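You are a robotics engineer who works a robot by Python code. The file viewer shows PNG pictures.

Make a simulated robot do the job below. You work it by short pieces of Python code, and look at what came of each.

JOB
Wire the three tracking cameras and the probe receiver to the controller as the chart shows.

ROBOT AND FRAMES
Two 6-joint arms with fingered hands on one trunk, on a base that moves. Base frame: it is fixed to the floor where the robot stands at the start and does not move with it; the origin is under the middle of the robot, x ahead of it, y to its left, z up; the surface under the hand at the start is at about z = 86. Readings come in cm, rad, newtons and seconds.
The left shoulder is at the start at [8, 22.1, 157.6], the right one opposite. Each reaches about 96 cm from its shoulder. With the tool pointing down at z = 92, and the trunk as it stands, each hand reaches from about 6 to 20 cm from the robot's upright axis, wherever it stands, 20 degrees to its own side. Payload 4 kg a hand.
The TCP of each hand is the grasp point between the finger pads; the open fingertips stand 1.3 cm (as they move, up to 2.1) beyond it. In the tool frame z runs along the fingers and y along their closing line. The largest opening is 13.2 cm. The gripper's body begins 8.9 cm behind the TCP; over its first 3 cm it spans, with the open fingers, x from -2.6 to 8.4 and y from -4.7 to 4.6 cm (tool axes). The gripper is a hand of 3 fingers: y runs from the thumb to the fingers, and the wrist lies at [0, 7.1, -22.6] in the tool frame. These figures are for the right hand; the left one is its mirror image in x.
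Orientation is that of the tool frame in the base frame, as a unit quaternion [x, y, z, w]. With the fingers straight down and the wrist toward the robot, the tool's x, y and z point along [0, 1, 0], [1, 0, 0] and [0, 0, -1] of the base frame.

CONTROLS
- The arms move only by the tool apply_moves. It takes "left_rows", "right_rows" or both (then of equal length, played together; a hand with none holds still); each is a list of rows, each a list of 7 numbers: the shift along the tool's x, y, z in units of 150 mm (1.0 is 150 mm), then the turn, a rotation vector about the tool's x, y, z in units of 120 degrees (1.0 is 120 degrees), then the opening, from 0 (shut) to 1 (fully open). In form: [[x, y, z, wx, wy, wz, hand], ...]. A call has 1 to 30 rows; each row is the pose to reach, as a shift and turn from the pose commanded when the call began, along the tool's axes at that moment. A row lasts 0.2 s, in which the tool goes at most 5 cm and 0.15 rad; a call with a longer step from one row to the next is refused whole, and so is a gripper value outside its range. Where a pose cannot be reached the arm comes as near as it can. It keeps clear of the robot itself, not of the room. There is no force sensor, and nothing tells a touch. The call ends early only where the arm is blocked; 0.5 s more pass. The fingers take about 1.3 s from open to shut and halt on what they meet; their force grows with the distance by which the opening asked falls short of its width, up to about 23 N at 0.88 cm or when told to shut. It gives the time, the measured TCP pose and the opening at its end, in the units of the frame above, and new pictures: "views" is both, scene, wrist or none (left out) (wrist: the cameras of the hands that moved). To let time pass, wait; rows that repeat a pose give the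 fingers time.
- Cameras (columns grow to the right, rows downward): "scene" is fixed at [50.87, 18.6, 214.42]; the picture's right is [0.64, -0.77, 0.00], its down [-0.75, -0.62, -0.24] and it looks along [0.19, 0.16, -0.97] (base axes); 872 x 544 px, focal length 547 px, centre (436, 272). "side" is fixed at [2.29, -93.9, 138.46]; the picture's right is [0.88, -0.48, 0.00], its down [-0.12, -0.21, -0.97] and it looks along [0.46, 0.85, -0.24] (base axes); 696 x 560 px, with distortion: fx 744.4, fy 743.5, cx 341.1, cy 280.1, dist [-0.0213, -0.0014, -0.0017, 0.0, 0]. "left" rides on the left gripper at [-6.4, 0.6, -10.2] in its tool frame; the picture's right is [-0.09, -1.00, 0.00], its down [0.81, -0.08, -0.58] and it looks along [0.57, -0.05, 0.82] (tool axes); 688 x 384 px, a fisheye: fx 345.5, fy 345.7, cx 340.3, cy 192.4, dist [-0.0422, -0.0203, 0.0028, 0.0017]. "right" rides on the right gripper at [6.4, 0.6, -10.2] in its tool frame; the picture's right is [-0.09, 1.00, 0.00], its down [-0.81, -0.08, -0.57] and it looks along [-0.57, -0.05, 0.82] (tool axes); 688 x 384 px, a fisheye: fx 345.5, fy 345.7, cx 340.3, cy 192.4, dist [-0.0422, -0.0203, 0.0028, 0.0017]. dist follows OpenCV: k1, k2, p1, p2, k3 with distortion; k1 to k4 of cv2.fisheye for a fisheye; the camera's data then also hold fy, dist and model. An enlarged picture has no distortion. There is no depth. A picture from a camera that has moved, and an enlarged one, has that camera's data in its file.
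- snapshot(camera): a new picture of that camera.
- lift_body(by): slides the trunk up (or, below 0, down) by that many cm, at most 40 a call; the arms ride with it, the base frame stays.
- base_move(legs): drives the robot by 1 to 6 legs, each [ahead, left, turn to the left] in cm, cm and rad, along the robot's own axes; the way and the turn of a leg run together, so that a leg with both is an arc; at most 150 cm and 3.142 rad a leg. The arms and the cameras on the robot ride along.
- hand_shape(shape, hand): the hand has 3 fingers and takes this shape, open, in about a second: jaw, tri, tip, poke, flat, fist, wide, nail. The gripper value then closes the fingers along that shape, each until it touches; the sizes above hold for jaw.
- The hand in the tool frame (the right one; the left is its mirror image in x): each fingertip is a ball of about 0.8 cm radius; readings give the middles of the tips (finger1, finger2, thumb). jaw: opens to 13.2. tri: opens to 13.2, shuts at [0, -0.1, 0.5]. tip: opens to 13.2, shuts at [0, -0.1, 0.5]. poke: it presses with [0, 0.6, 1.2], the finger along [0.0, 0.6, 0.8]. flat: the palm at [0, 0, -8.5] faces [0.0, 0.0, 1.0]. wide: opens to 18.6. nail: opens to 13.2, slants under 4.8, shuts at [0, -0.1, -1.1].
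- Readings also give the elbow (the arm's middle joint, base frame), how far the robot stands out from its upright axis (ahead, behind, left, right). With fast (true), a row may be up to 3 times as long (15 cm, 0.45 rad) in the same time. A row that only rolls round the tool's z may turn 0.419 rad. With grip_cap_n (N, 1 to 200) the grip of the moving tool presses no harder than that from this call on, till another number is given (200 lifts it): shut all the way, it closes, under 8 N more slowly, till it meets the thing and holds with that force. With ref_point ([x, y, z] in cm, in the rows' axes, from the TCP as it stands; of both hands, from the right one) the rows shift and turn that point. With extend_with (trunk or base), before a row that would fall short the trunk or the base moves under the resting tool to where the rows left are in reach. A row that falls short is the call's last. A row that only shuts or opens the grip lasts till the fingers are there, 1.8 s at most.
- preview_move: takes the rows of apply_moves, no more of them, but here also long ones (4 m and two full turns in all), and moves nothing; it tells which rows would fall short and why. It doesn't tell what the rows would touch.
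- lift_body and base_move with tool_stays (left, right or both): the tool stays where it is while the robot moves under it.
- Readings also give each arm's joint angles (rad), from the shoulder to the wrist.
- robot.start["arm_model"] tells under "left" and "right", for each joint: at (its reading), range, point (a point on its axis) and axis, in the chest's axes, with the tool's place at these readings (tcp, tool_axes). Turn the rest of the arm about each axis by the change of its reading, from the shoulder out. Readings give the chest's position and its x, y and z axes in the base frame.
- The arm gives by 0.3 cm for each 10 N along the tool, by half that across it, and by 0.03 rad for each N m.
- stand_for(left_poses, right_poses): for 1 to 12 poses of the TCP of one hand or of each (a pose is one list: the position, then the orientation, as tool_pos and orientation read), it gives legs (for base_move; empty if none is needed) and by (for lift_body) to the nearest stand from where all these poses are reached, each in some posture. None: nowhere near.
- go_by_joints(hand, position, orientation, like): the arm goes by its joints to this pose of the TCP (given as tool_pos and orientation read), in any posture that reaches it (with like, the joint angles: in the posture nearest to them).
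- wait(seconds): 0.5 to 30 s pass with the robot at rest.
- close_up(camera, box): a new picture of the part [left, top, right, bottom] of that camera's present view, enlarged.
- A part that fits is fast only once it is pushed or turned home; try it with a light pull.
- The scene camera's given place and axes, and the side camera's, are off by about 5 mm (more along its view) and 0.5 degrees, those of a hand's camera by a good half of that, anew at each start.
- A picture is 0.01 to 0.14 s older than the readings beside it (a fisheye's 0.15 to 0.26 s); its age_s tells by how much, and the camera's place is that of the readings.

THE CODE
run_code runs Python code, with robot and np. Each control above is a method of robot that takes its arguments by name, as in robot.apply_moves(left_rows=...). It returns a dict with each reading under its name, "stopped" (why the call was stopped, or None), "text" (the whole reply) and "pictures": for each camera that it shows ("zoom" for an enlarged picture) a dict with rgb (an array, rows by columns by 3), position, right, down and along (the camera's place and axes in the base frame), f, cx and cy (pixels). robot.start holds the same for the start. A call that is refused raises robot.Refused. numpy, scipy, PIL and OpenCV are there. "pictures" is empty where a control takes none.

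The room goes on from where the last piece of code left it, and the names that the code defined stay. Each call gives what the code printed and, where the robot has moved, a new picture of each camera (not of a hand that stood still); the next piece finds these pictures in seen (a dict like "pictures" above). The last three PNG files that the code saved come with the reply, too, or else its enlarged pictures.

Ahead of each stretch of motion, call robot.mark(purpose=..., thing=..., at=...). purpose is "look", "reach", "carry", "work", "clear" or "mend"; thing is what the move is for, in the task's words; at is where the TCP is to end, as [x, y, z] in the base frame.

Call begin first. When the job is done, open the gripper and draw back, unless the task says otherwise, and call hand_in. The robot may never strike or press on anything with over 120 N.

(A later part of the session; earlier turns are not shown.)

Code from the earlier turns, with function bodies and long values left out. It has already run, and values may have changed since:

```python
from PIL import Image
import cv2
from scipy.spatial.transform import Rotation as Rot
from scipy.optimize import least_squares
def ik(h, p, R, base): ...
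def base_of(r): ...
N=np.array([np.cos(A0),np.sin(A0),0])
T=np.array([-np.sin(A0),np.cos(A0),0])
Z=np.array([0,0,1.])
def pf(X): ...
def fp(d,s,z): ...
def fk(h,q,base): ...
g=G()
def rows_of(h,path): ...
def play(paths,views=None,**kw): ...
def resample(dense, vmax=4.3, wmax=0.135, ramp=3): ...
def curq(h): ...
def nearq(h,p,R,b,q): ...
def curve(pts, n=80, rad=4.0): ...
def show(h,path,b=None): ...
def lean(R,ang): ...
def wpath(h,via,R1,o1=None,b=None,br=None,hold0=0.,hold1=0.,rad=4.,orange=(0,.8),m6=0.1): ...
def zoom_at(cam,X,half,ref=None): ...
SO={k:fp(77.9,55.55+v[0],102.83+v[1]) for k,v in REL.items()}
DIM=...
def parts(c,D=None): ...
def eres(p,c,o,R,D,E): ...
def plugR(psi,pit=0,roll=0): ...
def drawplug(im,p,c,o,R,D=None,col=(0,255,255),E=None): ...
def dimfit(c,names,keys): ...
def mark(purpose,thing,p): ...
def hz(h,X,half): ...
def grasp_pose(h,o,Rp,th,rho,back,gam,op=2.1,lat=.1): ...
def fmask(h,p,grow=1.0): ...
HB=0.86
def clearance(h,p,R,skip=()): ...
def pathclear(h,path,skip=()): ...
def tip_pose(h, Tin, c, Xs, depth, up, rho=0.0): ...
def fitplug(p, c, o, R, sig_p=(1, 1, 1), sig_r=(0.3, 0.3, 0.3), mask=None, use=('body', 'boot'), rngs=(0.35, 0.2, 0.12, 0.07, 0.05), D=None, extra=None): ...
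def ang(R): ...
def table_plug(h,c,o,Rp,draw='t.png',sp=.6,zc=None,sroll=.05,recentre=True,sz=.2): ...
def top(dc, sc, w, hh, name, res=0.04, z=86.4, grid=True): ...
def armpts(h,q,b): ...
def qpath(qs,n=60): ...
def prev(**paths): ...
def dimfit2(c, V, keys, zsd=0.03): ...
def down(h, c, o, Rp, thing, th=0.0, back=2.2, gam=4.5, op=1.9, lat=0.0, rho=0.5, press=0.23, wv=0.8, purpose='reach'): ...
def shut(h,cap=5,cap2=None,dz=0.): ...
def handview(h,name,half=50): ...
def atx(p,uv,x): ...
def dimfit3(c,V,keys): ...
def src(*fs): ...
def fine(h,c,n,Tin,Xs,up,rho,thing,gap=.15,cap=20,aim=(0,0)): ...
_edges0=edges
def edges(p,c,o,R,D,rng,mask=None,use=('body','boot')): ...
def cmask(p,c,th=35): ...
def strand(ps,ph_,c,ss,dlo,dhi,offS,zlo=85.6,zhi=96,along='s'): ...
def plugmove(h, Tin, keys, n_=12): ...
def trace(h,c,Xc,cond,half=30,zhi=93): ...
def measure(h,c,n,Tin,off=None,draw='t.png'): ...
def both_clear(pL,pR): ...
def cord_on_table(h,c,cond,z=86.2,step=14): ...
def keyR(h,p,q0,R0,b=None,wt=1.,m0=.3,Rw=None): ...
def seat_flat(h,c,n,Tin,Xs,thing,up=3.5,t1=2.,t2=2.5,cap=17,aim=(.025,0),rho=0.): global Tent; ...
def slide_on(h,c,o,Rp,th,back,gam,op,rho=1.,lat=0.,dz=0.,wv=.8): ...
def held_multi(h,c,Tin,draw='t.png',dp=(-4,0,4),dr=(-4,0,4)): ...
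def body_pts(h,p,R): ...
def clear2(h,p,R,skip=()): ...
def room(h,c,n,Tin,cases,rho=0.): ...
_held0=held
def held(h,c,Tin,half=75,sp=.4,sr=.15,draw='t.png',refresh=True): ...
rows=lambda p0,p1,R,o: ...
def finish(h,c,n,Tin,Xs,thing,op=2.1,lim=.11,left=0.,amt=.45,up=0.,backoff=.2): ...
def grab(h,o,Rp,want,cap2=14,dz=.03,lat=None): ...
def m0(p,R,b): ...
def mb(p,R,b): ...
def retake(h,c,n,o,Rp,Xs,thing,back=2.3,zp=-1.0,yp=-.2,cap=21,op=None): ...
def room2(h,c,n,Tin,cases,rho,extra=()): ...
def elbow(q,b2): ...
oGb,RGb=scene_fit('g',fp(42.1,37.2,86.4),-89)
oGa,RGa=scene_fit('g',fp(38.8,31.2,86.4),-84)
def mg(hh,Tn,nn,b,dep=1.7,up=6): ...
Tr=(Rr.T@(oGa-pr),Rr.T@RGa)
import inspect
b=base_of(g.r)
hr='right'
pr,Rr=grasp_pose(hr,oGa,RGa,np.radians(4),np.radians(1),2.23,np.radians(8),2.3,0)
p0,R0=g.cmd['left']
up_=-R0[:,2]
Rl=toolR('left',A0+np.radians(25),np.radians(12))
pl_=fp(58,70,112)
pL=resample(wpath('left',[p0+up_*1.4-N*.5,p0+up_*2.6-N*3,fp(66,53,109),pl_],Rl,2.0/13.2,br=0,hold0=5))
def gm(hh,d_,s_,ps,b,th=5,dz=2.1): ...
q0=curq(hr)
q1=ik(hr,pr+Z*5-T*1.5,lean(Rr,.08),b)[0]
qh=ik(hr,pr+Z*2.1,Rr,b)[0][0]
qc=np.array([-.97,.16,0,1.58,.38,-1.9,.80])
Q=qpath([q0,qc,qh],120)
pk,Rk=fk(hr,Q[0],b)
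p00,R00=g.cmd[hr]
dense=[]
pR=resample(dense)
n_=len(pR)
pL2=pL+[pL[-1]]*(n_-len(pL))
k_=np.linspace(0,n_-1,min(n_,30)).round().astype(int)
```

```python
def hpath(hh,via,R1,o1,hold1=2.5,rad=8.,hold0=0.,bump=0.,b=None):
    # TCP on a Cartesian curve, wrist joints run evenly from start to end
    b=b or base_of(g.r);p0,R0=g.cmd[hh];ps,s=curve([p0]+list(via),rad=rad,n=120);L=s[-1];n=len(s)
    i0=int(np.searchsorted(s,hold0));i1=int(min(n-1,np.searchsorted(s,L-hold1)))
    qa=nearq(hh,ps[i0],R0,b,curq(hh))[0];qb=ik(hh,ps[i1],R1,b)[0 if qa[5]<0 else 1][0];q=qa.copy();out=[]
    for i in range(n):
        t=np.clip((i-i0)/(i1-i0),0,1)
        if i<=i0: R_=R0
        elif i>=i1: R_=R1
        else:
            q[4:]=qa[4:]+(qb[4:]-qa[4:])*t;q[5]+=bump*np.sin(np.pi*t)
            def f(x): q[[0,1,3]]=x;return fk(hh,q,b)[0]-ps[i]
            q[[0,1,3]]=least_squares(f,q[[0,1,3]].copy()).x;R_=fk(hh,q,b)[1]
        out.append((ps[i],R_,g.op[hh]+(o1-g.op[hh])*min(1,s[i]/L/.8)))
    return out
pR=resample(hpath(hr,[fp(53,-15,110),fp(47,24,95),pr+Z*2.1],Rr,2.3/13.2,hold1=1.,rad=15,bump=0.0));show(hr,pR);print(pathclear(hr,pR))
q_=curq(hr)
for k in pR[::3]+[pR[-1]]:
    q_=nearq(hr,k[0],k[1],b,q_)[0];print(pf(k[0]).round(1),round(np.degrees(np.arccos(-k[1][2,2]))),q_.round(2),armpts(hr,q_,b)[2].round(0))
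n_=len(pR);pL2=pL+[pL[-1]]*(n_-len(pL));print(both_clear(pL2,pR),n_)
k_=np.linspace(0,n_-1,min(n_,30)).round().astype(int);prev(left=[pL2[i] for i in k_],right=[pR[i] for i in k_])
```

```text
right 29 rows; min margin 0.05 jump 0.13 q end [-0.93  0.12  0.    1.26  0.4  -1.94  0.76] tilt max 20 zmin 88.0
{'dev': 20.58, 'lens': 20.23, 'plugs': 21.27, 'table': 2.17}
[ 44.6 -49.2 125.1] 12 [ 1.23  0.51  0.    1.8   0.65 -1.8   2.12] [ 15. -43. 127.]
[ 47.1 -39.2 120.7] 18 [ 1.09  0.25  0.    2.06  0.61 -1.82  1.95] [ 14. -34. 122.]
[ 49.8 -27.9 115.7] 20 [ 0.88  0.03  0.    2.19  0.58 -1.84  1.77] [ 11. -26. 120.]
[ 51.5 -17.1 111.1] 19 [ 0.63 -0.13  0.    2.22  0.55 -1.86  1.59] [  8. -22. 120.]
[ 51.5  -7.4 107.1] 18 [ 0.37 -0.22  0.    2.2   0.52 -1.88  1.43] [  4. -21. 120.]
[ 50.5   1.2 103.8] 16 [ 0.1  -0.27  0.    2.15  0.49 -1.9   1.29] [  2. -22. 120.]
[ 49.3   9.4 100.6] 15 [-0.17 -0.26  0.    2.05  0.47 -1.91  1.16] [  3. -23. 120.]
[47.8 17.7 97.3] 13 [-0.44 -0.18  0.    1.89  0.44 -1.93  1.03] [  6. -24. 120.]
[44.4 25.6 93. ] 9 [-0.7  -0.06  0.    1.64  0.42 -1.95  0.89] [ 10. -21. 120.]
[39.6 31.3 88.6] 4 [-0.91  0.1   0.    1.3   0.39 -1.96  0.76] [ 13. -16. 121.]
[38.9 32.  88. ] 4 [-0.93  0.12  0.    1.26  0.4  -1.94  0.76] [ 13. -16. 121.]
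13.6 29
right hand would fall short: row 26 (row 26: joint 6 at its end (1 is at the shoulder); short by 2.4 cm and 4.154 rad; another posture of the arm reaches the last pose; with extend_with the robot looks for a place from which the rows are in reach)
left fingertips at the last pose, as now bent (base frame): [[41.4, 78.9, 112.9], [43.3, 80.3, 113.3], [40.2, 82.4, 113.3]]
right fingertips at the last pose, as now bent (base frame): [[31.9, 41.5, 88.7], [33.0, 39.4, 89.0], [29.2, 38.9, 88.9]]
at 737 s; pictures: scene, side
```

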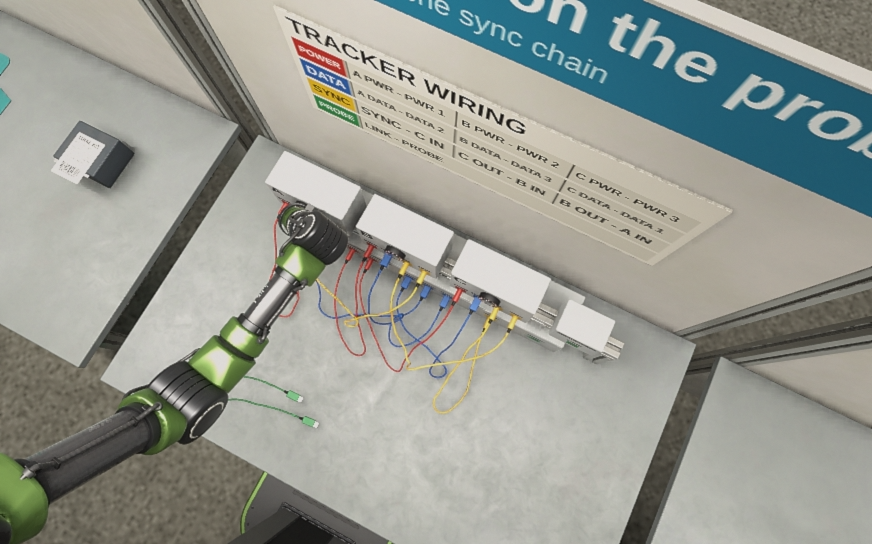

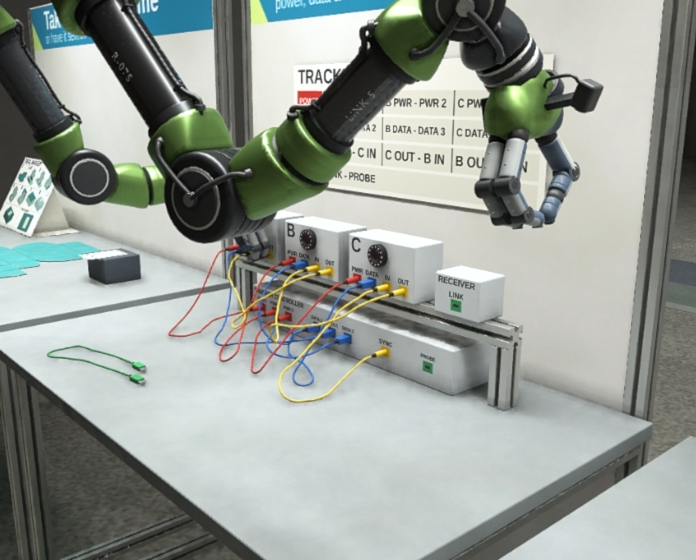

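```python
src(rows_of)
_rows0=rows_of
def rows_of(h_,v):
    rows=[list(r_) for r_ in _rows0(h_,v)];last=np.zeros(3);k=np.radians(120)
    for r_ in rows:
        w=np.array(r_[3:6])*k;a=np.linalg.norm(w)
        if a>2.:
            w2=w-w/a*2*np.pi
            if np.linalg.norm(w2-last)<np.linalg.norm(w-last): w=w2
        last=w;r_[3:6]=[float(x) for x in w/k]
    return rows
pR=resample(hpath(hr,[fp(59,-14,110),fp(49,24,95),pr+Z*2.1],Rr,2.3/13.2,hold1=1.,rad=16,bump=0.03),vmax=4.5);show(hr,pR);print(pathclear(hr,pR))
q_=curq(hr)
for k in pR[::3]+[pR[-1]]:
    q_=nearq(hr,k[0],k[1],b,q_)[0];print(pf(k[0]).round(1),round(np.degrees(np.arccos(-k[1][2,2]))),q_.round(2),armpts(hr,q_,b)[2].round(0))
n_=len(pR);pL2=pL+[pL[-1]]*(n_-len(pL));print(both_clear(pL2,pR),n_)
prev(left=pL2,right=pR)
```

```text
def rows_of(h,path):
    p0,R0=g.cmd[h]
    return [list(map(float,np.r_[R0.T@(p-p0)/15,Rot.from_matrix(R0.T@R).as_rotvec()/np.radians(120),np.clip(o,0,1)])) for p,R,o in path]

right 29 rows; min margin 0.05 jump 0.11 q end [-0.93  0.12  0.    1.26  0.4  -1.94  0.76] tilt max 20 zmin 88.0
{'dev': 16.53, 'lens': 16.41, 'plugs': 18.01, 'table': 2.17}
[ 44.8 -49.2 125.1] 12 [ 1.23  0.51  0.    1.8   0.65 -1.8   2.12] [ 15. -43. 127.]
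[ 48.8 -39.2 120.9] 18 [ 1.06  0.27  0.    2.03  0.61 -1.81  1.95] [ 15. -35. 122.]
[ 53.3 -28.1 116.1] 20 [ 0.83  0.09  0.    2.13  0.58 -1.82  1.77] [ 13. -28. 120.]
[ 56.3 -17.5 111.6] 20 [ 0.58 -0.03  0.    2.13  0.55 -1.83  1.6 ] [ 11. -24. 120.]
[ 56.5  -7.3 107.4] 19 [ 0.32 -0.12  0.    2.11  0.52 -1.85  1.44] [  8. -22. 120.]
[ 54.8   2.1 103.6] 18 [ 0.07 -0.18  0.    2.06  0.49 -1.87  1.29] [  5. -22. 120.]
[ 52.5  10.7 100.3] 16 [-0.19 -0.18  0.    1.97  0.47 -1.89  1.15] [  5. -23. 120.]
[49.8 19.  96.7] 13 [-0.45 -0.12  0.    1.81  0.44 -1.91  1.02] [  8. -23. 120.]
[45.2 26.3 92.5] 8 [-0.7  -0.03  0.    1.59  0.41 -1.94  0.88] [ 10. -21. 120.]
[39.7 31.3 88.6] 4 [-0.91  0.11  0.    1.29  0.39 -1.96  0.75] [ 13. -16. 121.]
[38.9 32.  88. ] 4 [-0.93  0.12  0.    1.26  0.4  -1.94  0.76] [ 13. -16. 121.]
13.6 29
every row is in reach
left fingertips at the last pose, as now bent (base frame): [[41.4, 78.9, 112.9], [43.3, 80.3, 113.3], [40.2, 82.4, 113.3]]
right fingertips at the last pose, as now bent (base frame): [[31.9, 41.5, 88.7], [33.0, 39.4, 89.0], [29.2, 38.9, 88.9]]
at 737 s; pictures: scene, side
```

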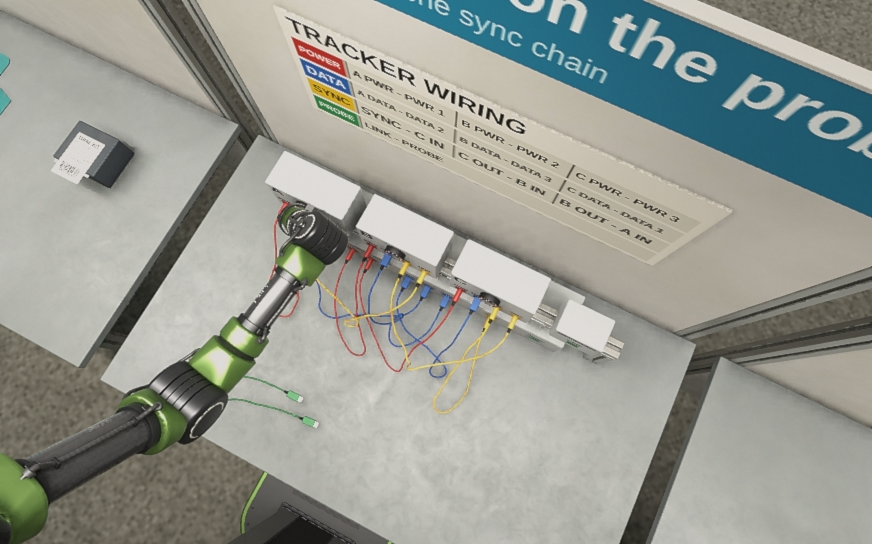

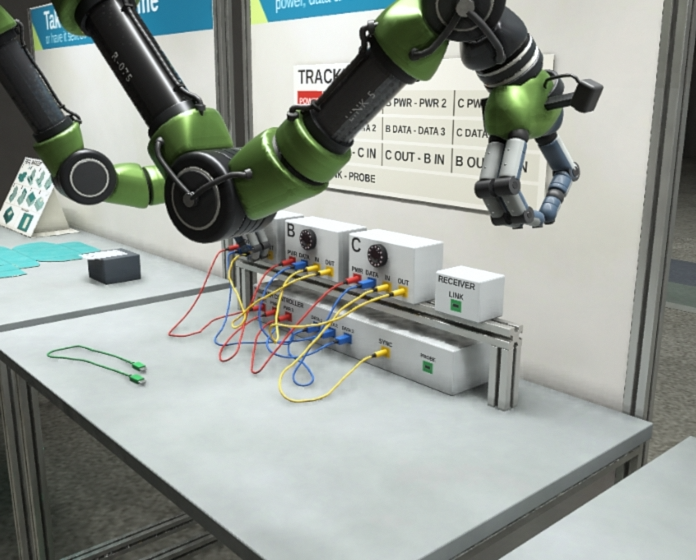

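```python
pL=resample(wpath('left',[p0+up_*1.4-N*.5,p0+up_*2.6-N*3,fp(66,53,109),pl_],Rl,1.0,br=0,hold0=5,orange=(.3,1.)),vmax=3.2)
print([(pf(k[0]).round(1).tolist(),round(k[2]*13.2,1)) for k in pL]);pL2=pL+[pL[-1]]*(n_-len(pL));print(both_clear(pL2,pR))
thing='green probe cable (LINK - PROBE), first plug';h=hr;c='g';n='PROBE'
mark('reach',thing,pR[-1][0]);play({'left':pL2,'right':pR})
o,Rp=table_plug(h,c,oGa,RGa)
```

```text
[([75.3, 46.9, 102.3], 1.7), ([73.7, 46.8, 103.4], 1.7), ([71.3, 47.8, 104.9], 1.7), ([69.4, 49.7, 106.3], 1.7), ([67.5, 51.6, 107.8], 2.7), ([65.8, 53.8, 108.9], 4.2), ([64.4, 56.4, 109.6], 5.7), ([63.1, 59.1, 110.1], 7.2), ([61.8, 61.9, 110.6], 8.7), ([60.6, 64.6, 111.0], 10.2), ([59.3, 67.3, 111.5], 11.7), ([58.4, 69.1, 111.8], 12.7), ([58.0, 70.0, 112.0], 13.2)]
13.6
left t 744.3 at [ 58.2   69.94 112.12] err [ 0.2  -0.06  0.12] rot [-0.002  0.002  0.003] open 13.14
right t 744.3 at [38.94 32.04 87.81] err [ 0.09  0.05 -0.15] rot [-0.003  0.004  0.001] open 2.26
table plug [39.12 29.8  86.65] [-83.7   0.1  -0.2] 192 0.25 in tool [-2.08 -0.25  1.18] tool-cmd [-0.01 -0.04 -0.28]
at 744 s; pictures: scene, right, left, side, t.png
```

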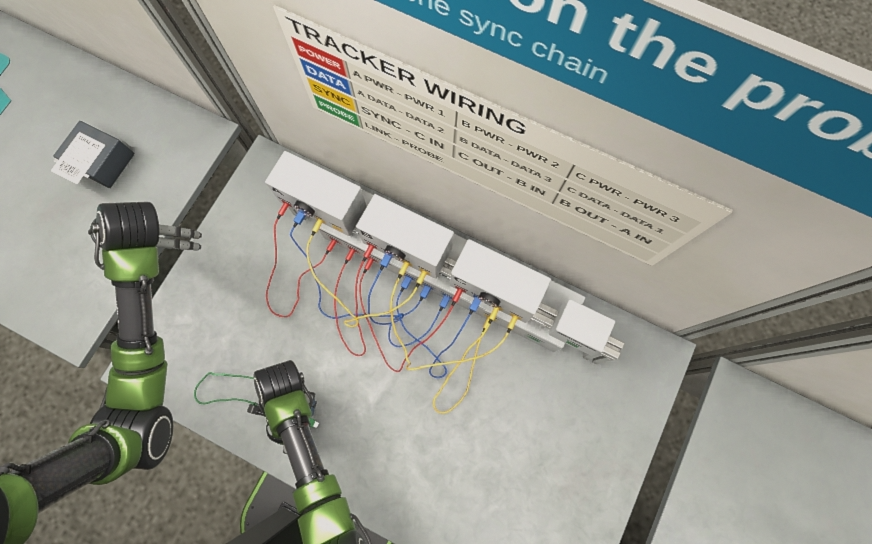

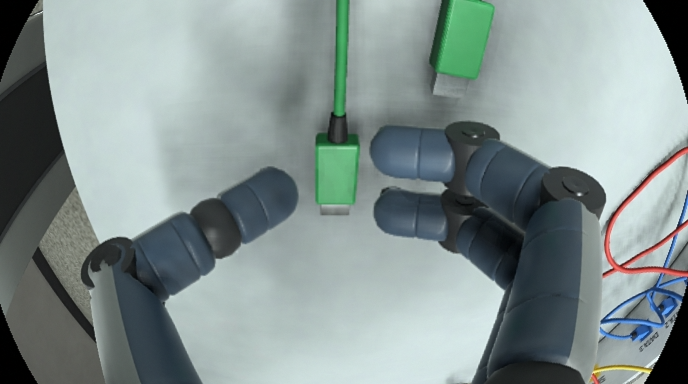

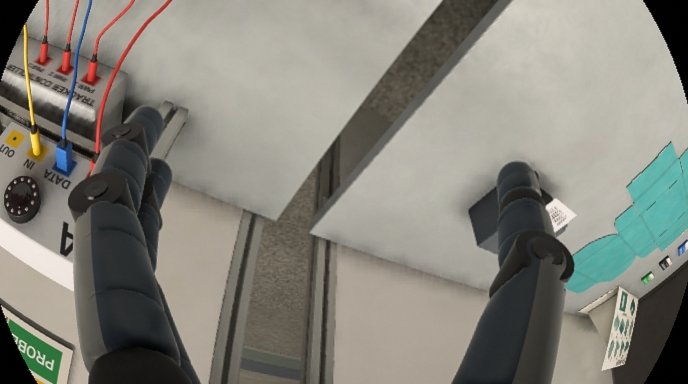

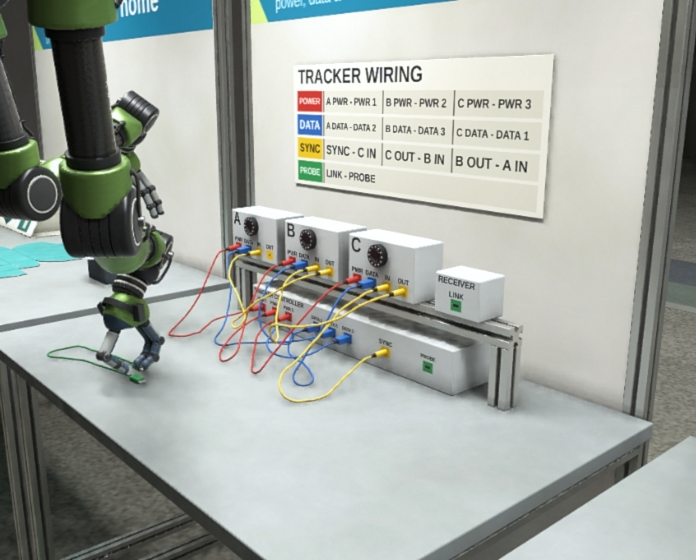

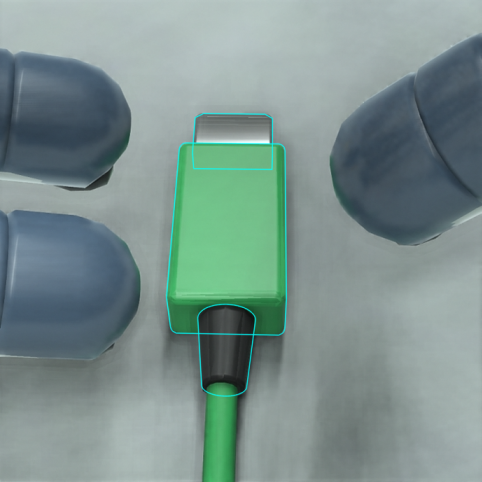

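```python
print(HB,g.r[h+'_fingertips'])
Tin=down(h,c,o,Rp,thing,th=4,back=2.23,gam=8,op=2.3,lat=0,rho=1,press=.1,wv=.65)
o,Rp=table_plug(h,c,*g.onT,recentre=False,sp=.3)
```

```text
0.86 [[1.22, 1.92, -0.99], [-1.23, 1.87, -1.0], [-0.06, -2.14, -1.17]]
contact by eye 86.31 by command 85.86
right t 745.5 at [39.01 31.85 86.08] err [ 0.02 -0.1   0.03] rot [-0.003  0.004  0.002] open 2.27
tips pushed up by [0. 0. 0.] [[1.22, 1.92, -0.99], [-1.23, 1.87, -1.0], [-0.06, -2.14, -1.17]]
table plug [39.11 29.84 86.62] [-83.7   0.   -0.3] 191 0.28 in tool [-2.08 -0.4  -0.55] tool-cmd [ 0.02 -0.04 -0.14]
at 746 s; pictures: scene, right, side, t.png
```

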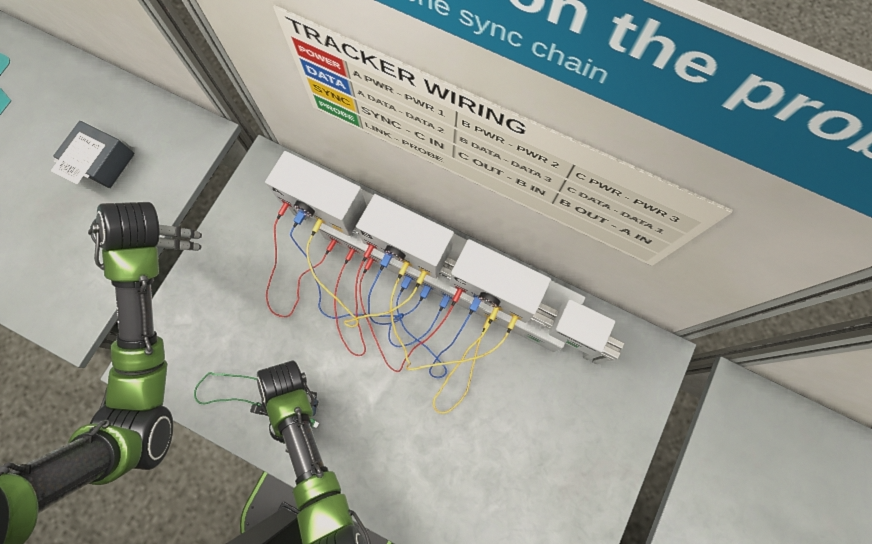

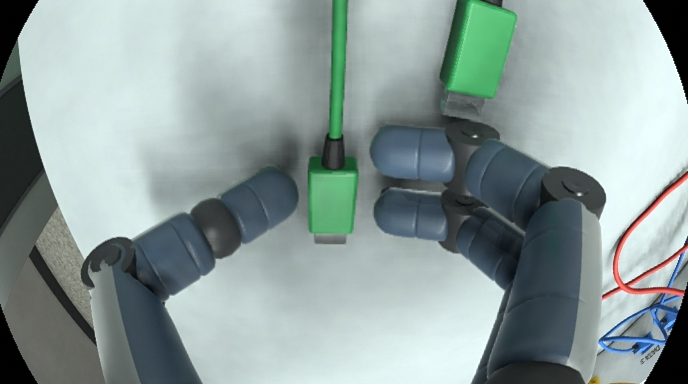

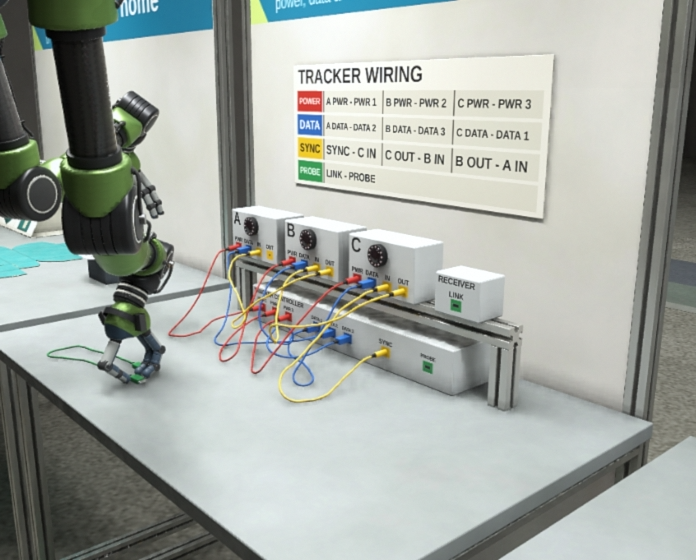

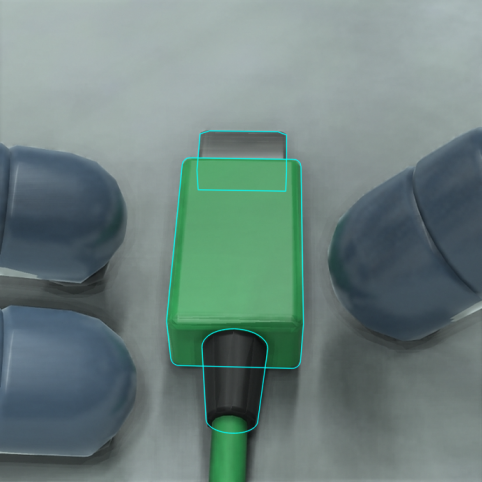

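```python
p_=zoom_at('side',o+T*1.5,16);Image.fromarray(p_['rgb']).save('s2.png')
pz=hz(h,o+T*2.2,95);Image.fromarray(pz['rgb'][::-1,::-1]).save('s.png')
o3,R3=table_plug(h,c,oGb,RGb,draw='t.png',recentre=False,sp=.4)
```

```text
table plug [42.28 35.88 86.62] [-88.5   1.   -2.4] 251 0.16 in tool [ 2.98  4.17 -0.88] tool-cmd [ 0.02 -0.04 -0.14]
at 746 s; pictures: s2.png, s.png, t.png
```

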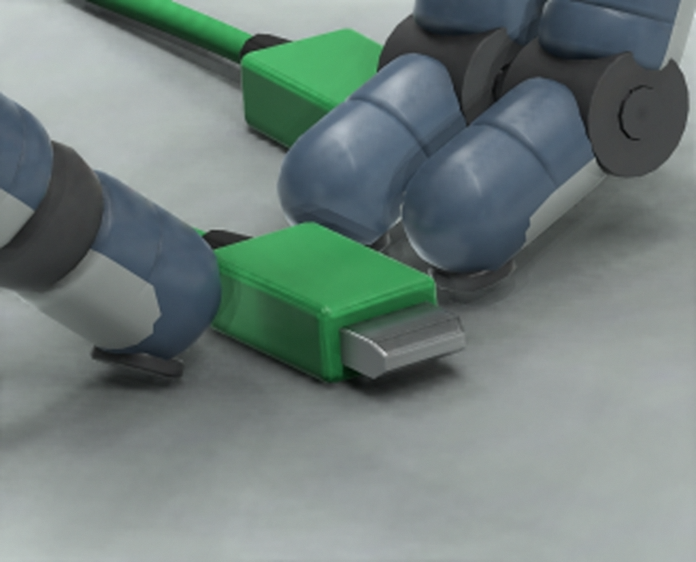

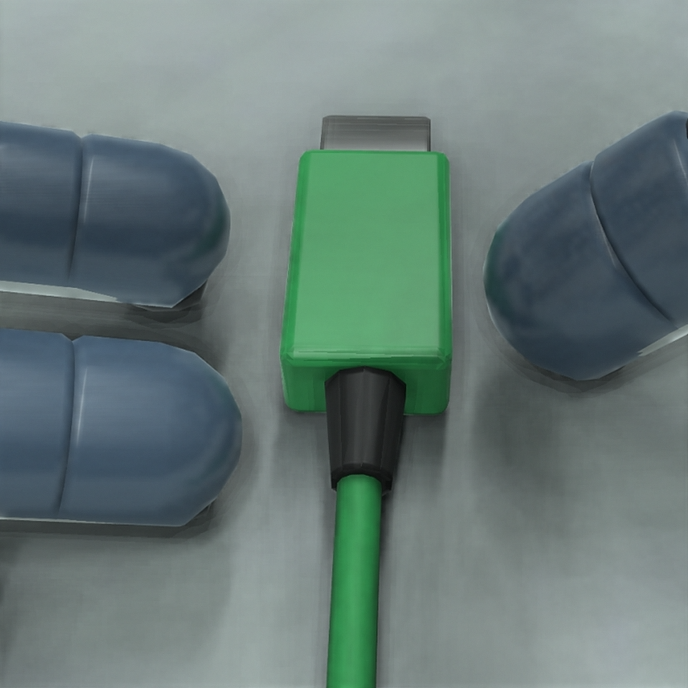

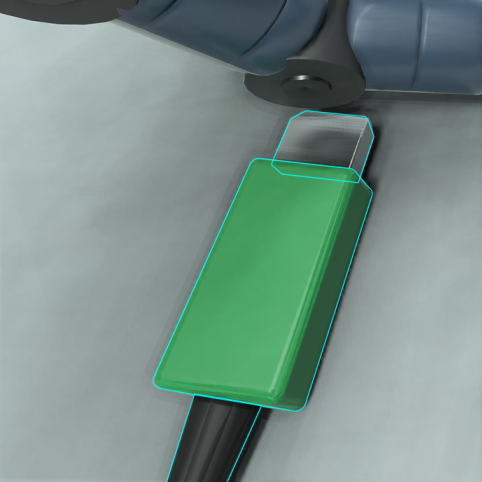

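```python
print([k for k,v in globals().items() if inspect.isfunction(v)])
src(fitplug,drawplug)
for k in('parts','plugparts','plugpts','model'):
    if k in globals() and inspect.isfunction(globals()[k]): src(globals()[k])
PZ_Ga=hz(h,o-Rp[:,0]*1.2,85);PZ_Gb=hz(h,o3-R3[:,0]*1.2,85);PS_Ga=zoom_at('side',o+T*1.0,12);keep=dict(o=o.copy(),Rp=Rp.copy(),o3=o3.copy(),R3=R3.copy(),mka=fmask(h,PZ_Ga),mkb=fmask(h,PZ_Gb))
```

```text
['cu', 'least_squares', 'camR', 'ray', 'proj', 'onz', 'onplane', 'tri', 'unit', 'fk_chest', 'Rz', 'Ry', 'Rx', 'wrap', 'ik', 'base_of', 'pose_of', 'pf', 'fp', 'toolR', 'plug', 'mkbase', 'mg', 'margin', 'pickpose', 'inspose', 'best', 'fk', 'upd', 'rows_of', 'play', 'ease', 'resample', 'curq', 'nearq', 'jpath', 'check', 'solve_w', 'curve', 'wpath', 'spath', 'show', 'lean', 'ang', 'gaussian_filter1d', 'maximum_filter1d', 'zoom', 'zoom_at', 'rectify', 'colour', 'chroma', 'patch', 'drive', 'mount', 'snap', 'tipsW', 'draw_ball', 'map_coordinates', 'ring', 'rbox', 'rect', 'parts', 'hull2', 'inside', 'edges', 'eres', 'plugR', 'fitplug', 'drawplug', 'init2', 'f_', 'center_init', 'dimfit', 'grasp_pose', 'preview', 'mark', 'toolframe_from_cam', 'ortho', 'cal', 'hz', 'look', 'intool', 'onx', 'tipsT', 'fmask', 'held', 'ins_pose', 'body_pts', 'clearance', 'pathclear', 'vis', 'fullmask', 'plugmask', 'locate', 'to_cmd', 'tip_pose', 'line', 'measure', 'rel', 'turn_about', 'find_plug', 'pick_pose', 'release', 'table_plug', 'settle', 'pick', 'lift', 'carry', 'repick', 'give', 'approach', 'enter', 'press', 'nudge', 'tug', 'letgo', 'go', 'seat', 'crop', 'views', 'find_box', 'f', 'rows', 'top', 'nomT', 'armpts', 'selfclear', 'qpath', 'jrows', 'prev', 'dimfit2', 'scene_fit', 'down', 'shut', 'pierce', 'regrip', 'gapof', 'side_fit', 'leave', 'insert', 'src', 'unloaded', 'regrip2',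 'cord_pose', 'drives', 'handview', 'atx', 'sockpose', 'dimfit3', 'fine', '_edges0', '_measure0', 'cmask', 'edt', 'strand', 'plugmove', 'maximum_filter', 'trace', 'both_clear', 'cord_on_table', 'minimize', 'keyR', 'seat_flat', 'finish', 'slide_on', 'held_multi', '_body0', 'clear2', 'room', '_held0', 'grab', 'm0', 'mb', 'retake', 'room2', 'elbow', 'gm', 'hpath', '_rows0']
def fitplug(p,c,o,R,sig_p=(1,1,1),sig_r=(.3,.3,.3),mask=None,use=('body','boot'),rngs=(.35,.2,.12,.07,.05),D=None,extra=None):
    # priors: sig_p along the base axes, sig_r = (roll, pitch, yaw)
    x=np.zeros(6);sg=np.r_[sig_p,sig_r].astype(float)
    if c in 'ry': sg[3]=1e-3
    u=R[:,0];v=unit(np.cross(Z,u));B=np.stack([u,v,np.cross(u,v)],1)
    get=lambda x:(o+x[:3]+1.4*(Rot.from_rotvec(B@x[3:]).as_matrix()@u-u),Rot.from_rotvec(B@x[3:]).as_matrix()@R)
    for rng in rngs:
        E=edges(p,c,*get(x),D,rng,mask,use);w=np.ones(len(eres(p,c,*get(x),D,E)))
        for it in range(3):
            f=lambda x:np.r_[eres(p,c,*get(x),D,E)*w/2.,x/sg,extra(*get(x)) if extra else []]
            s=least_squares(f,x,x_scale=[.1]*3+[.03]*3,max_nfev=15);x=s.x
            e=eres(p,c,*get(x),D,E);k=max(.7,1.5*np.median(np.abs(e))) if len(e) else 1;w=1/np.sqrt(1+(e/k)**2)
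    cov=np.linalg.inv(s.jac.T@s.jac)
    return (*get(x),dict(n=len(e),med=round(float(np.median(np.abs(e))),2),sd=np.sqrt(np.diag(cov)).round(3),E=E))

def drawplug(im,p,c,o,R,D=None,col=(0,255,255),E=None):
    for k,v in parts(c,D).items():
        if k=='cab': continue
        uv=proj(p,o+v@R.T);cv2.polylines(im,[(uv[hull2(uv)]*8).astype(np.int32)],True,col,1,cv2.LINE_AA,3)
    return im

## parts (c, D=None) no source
at 746 s; pictures: 2824_zoom.png, 2825_zoom.png, 2826_zoom.png
```

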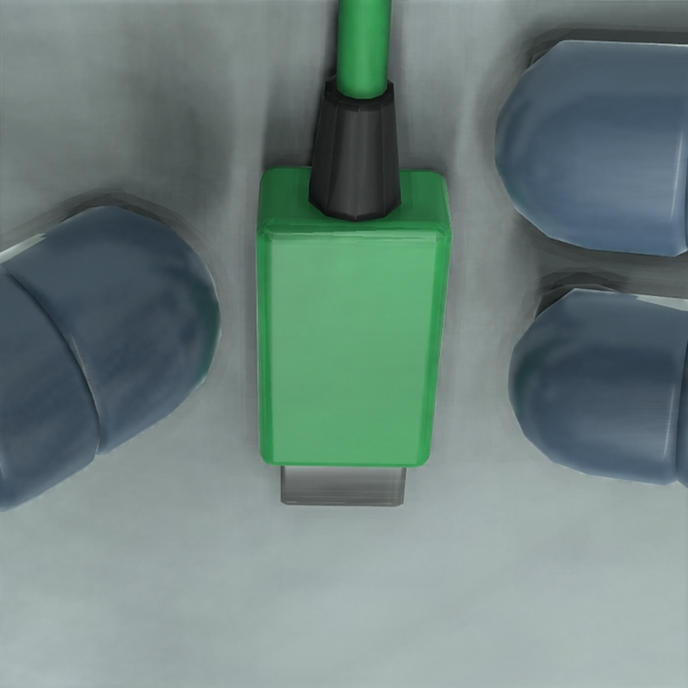

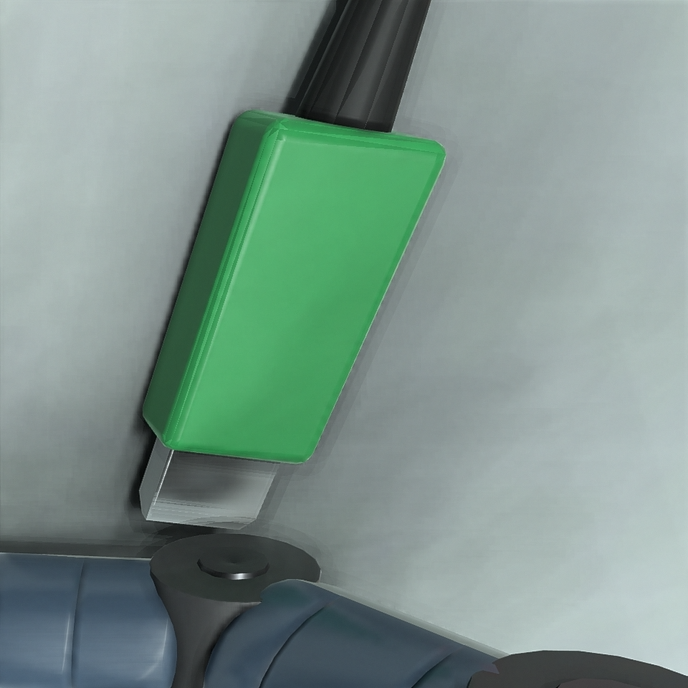

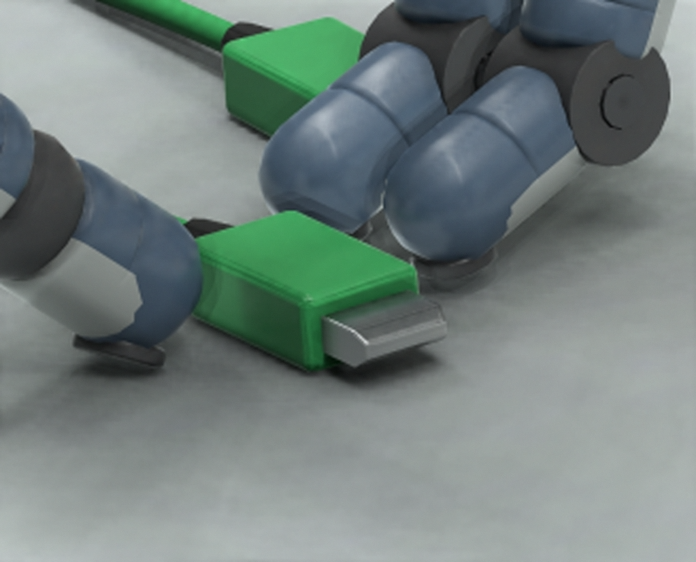

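```python
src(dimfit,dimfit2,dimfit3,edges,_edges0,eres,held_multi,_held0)
print({k:v.shape for k,v in parts('b').items()});print(parts('b')['pin'].round(2));print(parts('g')['pin'].round(2))
import dis
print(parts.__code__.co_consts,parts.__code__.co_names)
```

```text
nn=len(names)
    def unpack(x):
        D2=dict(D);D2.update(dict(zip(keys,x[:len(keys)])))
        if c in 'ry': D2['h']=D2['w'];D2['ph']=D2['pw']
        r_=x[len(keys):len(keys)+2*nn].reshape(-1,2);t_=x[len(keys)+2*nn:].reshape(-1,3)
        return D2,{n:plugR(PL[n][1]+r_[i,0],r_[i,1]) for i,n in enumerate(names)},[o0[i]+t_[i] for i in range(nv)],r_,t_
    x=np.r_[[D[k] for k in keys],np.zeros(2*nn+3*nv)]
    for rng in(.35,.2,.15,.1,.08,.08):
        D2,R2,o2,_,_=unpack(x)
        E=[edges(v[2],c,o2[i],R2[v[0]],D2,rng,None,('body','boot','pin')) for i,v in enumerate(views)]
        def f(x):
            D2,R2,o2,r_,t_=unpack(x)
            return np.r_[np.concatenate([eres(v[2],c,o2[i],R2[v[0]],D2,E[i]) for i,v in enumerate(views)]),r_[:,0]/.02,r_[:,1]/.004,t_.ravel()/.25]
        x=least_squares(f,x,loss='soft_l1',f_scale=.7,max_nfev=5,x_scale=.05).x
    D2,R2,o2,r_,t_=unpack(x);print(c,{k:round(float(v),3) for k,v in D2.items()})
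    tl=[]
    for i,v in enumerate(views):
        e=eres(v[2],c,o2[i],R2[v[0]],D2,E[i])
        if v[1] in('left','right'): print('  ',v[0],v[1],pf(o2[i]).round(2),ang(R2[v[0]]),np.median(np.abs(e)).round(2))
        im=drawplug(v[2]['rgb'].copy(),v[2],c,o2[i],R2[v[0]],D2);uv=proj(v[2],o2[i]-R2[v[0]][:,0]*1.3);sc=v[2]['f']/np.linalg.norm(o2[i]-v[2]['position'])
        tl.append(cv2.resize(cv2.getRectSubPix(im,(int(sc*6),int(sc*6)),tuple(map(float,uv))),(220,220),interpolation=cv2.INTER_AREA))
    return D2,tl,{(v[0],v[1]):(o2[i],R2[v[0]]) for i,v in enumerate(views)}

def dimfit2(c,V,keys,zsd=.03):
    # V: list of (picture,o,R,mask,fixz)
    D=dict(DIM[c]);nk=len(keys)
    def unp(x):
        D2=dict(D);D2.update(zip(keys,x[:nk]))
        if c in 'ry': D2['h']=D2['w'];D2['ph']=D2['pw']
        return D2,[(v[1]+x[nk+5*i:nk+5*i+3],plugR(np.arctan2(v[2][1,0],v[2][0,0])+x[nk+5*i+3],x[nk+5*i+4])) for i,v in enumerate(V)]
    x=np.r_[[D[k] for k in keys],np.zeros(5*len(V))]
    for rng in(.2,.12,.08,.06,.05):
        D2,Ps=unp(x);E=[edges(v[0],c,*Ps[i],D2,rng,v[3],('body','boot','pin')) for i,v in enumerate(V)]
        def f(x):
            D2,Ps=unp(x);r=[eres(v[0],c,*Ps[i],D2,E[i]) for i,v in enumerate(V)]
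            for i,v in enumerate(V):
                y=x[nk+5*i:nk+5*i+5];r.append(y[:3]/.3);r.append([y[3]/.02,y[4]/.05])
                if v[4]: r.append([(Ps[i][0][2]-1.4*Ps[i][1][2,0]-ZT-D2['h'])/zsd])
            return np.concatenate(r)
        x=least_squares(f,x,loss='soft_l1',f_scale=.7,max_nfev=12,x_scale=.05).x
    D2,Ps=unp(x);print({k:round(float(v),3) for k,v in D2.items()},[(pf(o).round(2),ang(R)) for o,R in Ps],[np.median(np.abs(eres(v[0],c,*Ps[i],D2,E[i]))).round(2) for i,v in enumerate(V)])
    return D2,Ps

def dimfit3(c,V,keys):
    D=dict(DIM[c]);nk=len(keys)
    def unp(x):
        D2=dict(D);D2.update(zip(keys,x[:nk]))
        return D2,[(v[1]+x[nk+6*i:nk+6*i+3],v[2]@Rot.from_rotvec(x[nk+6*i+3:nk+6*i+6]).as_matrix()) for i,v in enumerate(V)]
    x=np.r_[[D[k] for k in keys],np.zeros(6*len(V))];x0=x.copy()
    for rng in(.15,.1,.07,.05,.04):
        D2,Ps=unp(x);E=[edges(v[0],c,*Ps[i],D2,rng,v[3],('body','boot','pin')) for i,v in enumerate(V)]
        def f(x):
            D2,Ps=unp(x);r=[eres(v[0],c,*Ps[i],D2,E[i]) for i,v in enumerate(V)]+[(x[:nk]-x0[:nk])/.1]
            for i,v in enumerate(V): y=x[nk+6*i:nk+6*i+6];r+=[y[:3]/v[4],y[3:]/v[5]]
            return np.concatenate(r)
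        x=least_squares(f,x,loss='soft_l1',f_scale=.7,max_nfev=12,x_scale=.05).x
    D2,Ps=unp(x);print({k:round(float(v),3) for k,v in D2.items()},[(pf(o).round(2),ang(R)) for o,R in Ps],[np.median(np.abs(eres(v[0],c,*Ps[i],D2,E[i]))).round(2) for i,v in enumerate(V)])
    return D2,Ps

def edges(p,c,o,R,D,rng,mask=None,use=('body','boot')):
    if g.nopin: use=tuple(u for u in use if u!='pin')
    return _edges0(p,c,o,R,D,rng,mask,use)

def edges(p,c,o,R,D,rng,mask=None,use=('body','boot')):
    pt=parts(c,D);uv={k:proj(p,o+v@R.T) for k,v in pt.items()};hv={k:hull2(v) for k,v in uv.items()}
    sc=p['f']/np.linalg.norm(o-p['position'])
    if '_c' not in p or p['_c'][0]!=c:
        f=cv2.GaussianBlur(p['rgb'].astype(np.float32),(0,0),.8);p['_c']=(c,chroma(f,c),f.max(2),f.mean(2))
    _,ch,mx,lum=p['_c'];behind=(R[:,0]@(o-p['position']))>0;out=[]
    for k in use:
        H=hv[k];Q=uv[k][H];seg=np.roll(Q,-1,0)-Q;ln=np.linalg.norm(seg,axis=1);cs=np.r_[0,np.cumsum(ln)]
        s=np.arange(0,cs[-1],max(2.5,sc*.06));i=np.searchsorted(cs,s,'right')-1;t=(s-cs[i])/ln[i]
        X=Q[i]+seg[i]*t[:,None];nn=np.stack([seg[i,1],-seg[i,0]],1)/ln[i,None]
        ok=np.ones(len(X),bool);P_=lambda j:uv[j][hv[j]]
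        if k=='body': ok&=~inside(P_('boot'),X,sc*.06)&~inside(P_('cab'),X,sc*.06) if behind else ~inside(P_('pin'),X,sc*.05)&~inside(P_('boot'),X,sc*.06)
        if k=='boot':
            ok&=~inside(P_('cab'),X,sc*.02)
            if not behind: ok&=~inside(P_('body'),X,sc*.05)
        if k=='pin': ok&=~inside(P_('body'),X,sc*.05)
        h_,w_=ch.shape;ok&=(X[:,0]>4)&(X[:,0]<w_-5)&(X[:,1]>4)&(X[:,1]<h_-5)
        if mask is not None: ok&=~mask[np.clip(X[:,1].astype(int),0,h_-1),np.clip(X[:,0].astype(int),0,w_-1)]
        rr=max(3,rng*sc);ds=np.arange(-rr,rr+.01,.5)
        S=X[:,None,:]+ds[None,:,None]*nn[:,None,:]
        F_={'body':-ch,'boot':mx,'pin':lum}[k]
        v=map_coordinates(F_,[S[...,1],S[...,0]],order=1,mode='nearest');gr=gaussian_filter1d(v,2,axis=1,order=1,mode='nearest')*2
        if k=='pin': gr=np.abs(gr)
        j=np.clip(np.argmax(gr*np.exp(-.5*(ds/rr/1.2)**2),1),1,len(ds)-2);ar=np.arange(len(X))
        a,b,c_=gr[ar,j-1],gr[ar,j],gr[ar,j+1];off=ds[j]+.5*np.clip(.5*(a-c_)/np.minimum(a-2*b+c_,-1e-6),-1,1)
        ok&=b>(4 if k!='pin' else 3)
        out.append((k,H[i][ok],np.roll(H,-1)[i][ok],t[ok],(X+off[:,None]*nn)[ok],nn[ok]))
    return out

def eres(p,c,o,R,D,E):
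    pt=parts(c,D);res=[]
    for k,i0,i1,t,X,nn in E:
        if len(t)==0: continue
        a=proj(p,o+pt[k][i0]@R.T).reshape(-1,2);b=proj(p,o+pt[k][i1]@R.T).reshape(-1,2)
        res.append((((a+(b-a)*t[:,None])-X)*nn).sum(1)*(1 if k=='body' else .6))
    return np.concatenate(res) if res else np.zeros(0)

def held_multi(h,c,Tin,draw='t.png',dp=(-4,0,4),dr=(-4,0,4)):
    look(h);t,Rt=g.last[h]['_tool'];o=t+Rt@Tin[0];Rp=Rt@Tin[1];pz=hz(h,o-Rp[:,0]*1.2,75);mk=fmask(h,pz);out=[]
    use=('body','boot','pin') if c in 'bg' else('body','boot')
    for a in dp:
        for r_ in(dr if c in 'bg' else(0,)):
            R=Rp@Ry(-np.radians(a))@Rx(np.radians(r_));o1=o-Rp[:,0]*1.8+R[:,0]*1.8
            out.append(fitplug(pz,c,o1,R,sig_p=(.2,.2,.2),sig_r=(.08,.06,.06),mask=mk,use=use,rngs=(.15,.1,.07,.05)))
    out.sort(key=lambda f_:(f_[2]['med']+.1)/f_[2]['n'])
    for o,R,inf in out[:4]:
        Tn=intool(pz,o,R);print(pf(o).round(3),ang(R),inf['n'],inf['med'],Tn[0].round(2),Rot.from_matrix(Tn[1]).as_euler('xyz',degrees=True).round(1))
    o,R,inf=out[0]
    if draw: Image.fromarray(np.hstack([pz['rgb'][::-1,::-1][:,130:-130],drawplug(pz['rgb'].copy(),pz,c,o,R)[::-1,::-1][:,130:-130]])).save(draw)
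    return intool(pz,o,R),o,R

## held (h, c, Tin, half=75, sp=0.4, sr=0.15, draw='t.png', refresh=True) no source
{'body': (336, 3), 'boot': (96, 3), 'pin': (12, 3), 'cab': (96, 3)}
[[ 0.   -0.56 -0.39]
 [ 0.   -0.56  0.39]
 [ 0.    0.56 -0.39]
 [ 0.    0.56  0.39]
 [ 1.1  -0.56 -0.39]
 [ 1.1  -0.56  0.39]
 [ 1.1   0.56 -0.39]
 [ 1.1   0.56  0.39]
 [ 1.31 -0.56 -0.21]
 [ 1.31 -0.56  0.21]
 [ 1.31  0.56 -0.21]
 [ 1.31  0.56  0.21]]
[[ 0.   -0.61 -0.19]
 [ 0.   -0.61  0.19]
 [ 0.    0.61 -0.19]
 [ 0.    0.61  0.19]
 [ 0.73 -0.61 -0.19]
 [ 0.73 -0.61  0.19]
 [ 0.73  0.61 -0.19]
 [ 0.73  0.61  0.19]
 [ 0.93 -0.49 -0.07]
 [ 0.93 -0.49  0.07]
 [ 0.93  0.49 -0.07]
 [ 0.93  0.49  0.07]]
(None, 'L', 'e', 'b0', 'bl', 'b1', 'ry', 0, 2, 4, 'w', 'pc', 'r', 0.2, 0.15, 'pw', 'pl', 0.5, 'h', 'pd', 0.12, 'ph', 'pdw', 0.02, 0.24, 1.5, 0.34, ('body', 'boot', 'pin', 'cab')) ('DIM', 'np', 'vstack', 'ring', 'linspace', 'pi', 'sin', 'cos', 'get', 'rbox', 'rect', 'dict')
at 746 s; pictures: none, as the robot has not moved
```

```python
DIM['g'].update(pc=.22,pd=.1,pdw=0.,ph=.22)
os_,Rs_,inf=fitplug(PS_Ga,c,keep['o']-fp(.38,.03,.28),keep['Rp'],sig_p=(.5,.5,.1),sig_r=(.01,.01,.02));print(pf(os_),ang(Rs_),inf['n'],inf['med'])
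mks=np.zeros(PS_Ga['rgb'].shape[:2],np.uint8);cv2.circle(mks,(130,270),85,1,-1);mks=mks>0
V=[(PZ_Ga,keep['o'],keep['Rp'],keep['mka'],.3,.006),(PZ_Gb,keep['o3'],plugR(np.arctan2(keep['R3'][1,0],keep['R3'][0,0])),keep['mkb'],.3,.01),(PS_Ga,os_,plugR(np.arctan2(keep['Rp'][1,0],keep['Rp'][0,0])),mks,.2,.008)]
D2,Ps=dimfit3(c,V,['L','w','h','pl','pw','ph','pc','pd','e'])
ims=[cv2.resize(drawplug(v[0]['rgb'].copy(),v[0],c,*Ps[i],D2),(620,620) if i<2 else (770,620)) for i,v in enumerate(V)]
Image.fromarray(np.hstack([ims[0][:,130:-130],ims[1][:,100:-180],ims[2][:,150:-230]])).save('t.png')
```

```text
[38.954 30.152 86.374] [-84.3  -0.1  -0.3] 59 0.21
{'L': 2.813, 'w': 0.805, 'h': 0.5, 'pl': 0.91, 'pw': 0.606, 'ph': 0.231, 'bl': 0.98, 'b0': 0.39, 'b1': 0.29, 'e': 0.146, 'pc': 0.29, 'pd': 0.147, 'pdw': 0.0} [(array([39.12, 29.78, 86.57]), array([-83.7,   0.3,  -0.3])), (array([42.3 , 35.86, 86.59]), array([-88.3,   0.6,  -1.1])), (array([39.05, 30.34, 86.29]), array([-84.4,   0. ,  -0.2]))] [np.float64(0.19), np.float64(0.17), np.float64(0.22)]
at 746 s; pictures: t.png
```

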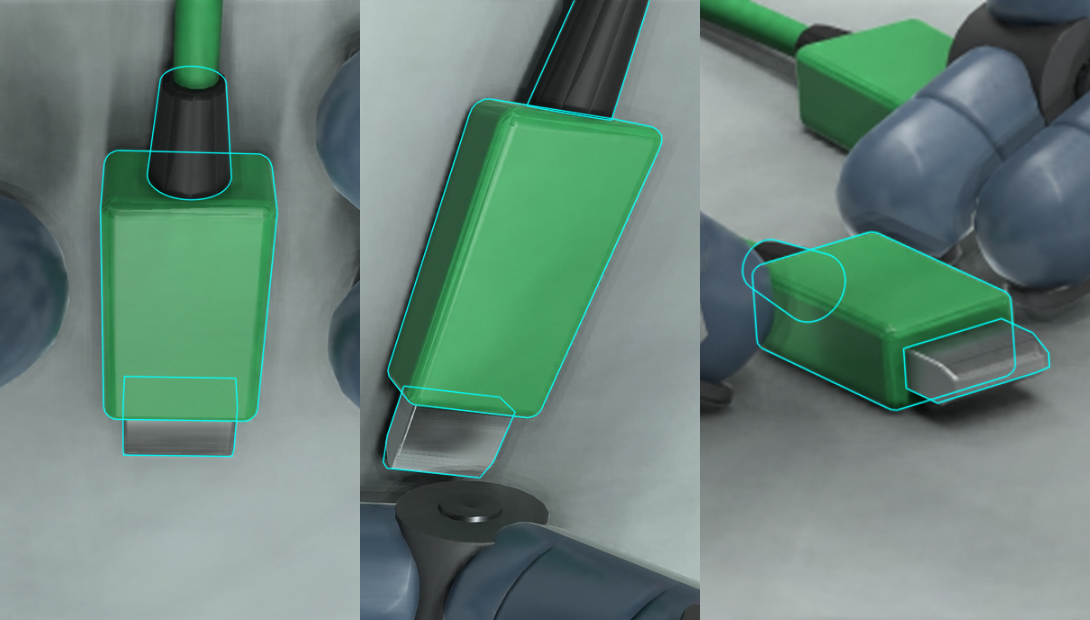

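```python
DIM['g'].update(L=2.8,w=.8,h=.5,pl=.9,pw=.6,ph=.225,pc=.28,pd=.14,e=.145)
p0,R0=g.cmd[h];mark('reach',thing,p0-Z*.2)
shut(h,5,15,dz=-.2)
Tin=(np.array([-2.18,-.3,-.65]),Tr[1]);Tin=held(h,c,Tin)[0]
```

```text
right t 746.8 at [39.02 32.   85.81] err [ 0.03  0.05 -0.04] rot [-0.002  0.005  0.002] open 1.15
[[1.22, 1.25, -1.11], [-1.17, 1.31, -1.15], [-0.03, -1.5, -1.3]]
right t 747.5 at [39.03 31.98 85.78] err [ 0.04  0.03 -0.07] rot [-0.003  0.001  0.002] open 1.03
[[1.23, 1.06, -1.21], [-1.17, 1.31, -1.15], [0.04, -1.34, -1.41]]
plug [39.273 29.915 86.773] [-84.1   0.6  -2.7] n 129 0.17 | in tool [-2.09 -0.26 -0.88] theta 3.6 yaw-to-thumb 171.6 roll -4.2
at 748 s; pictures: scene, right, side, t.png
```

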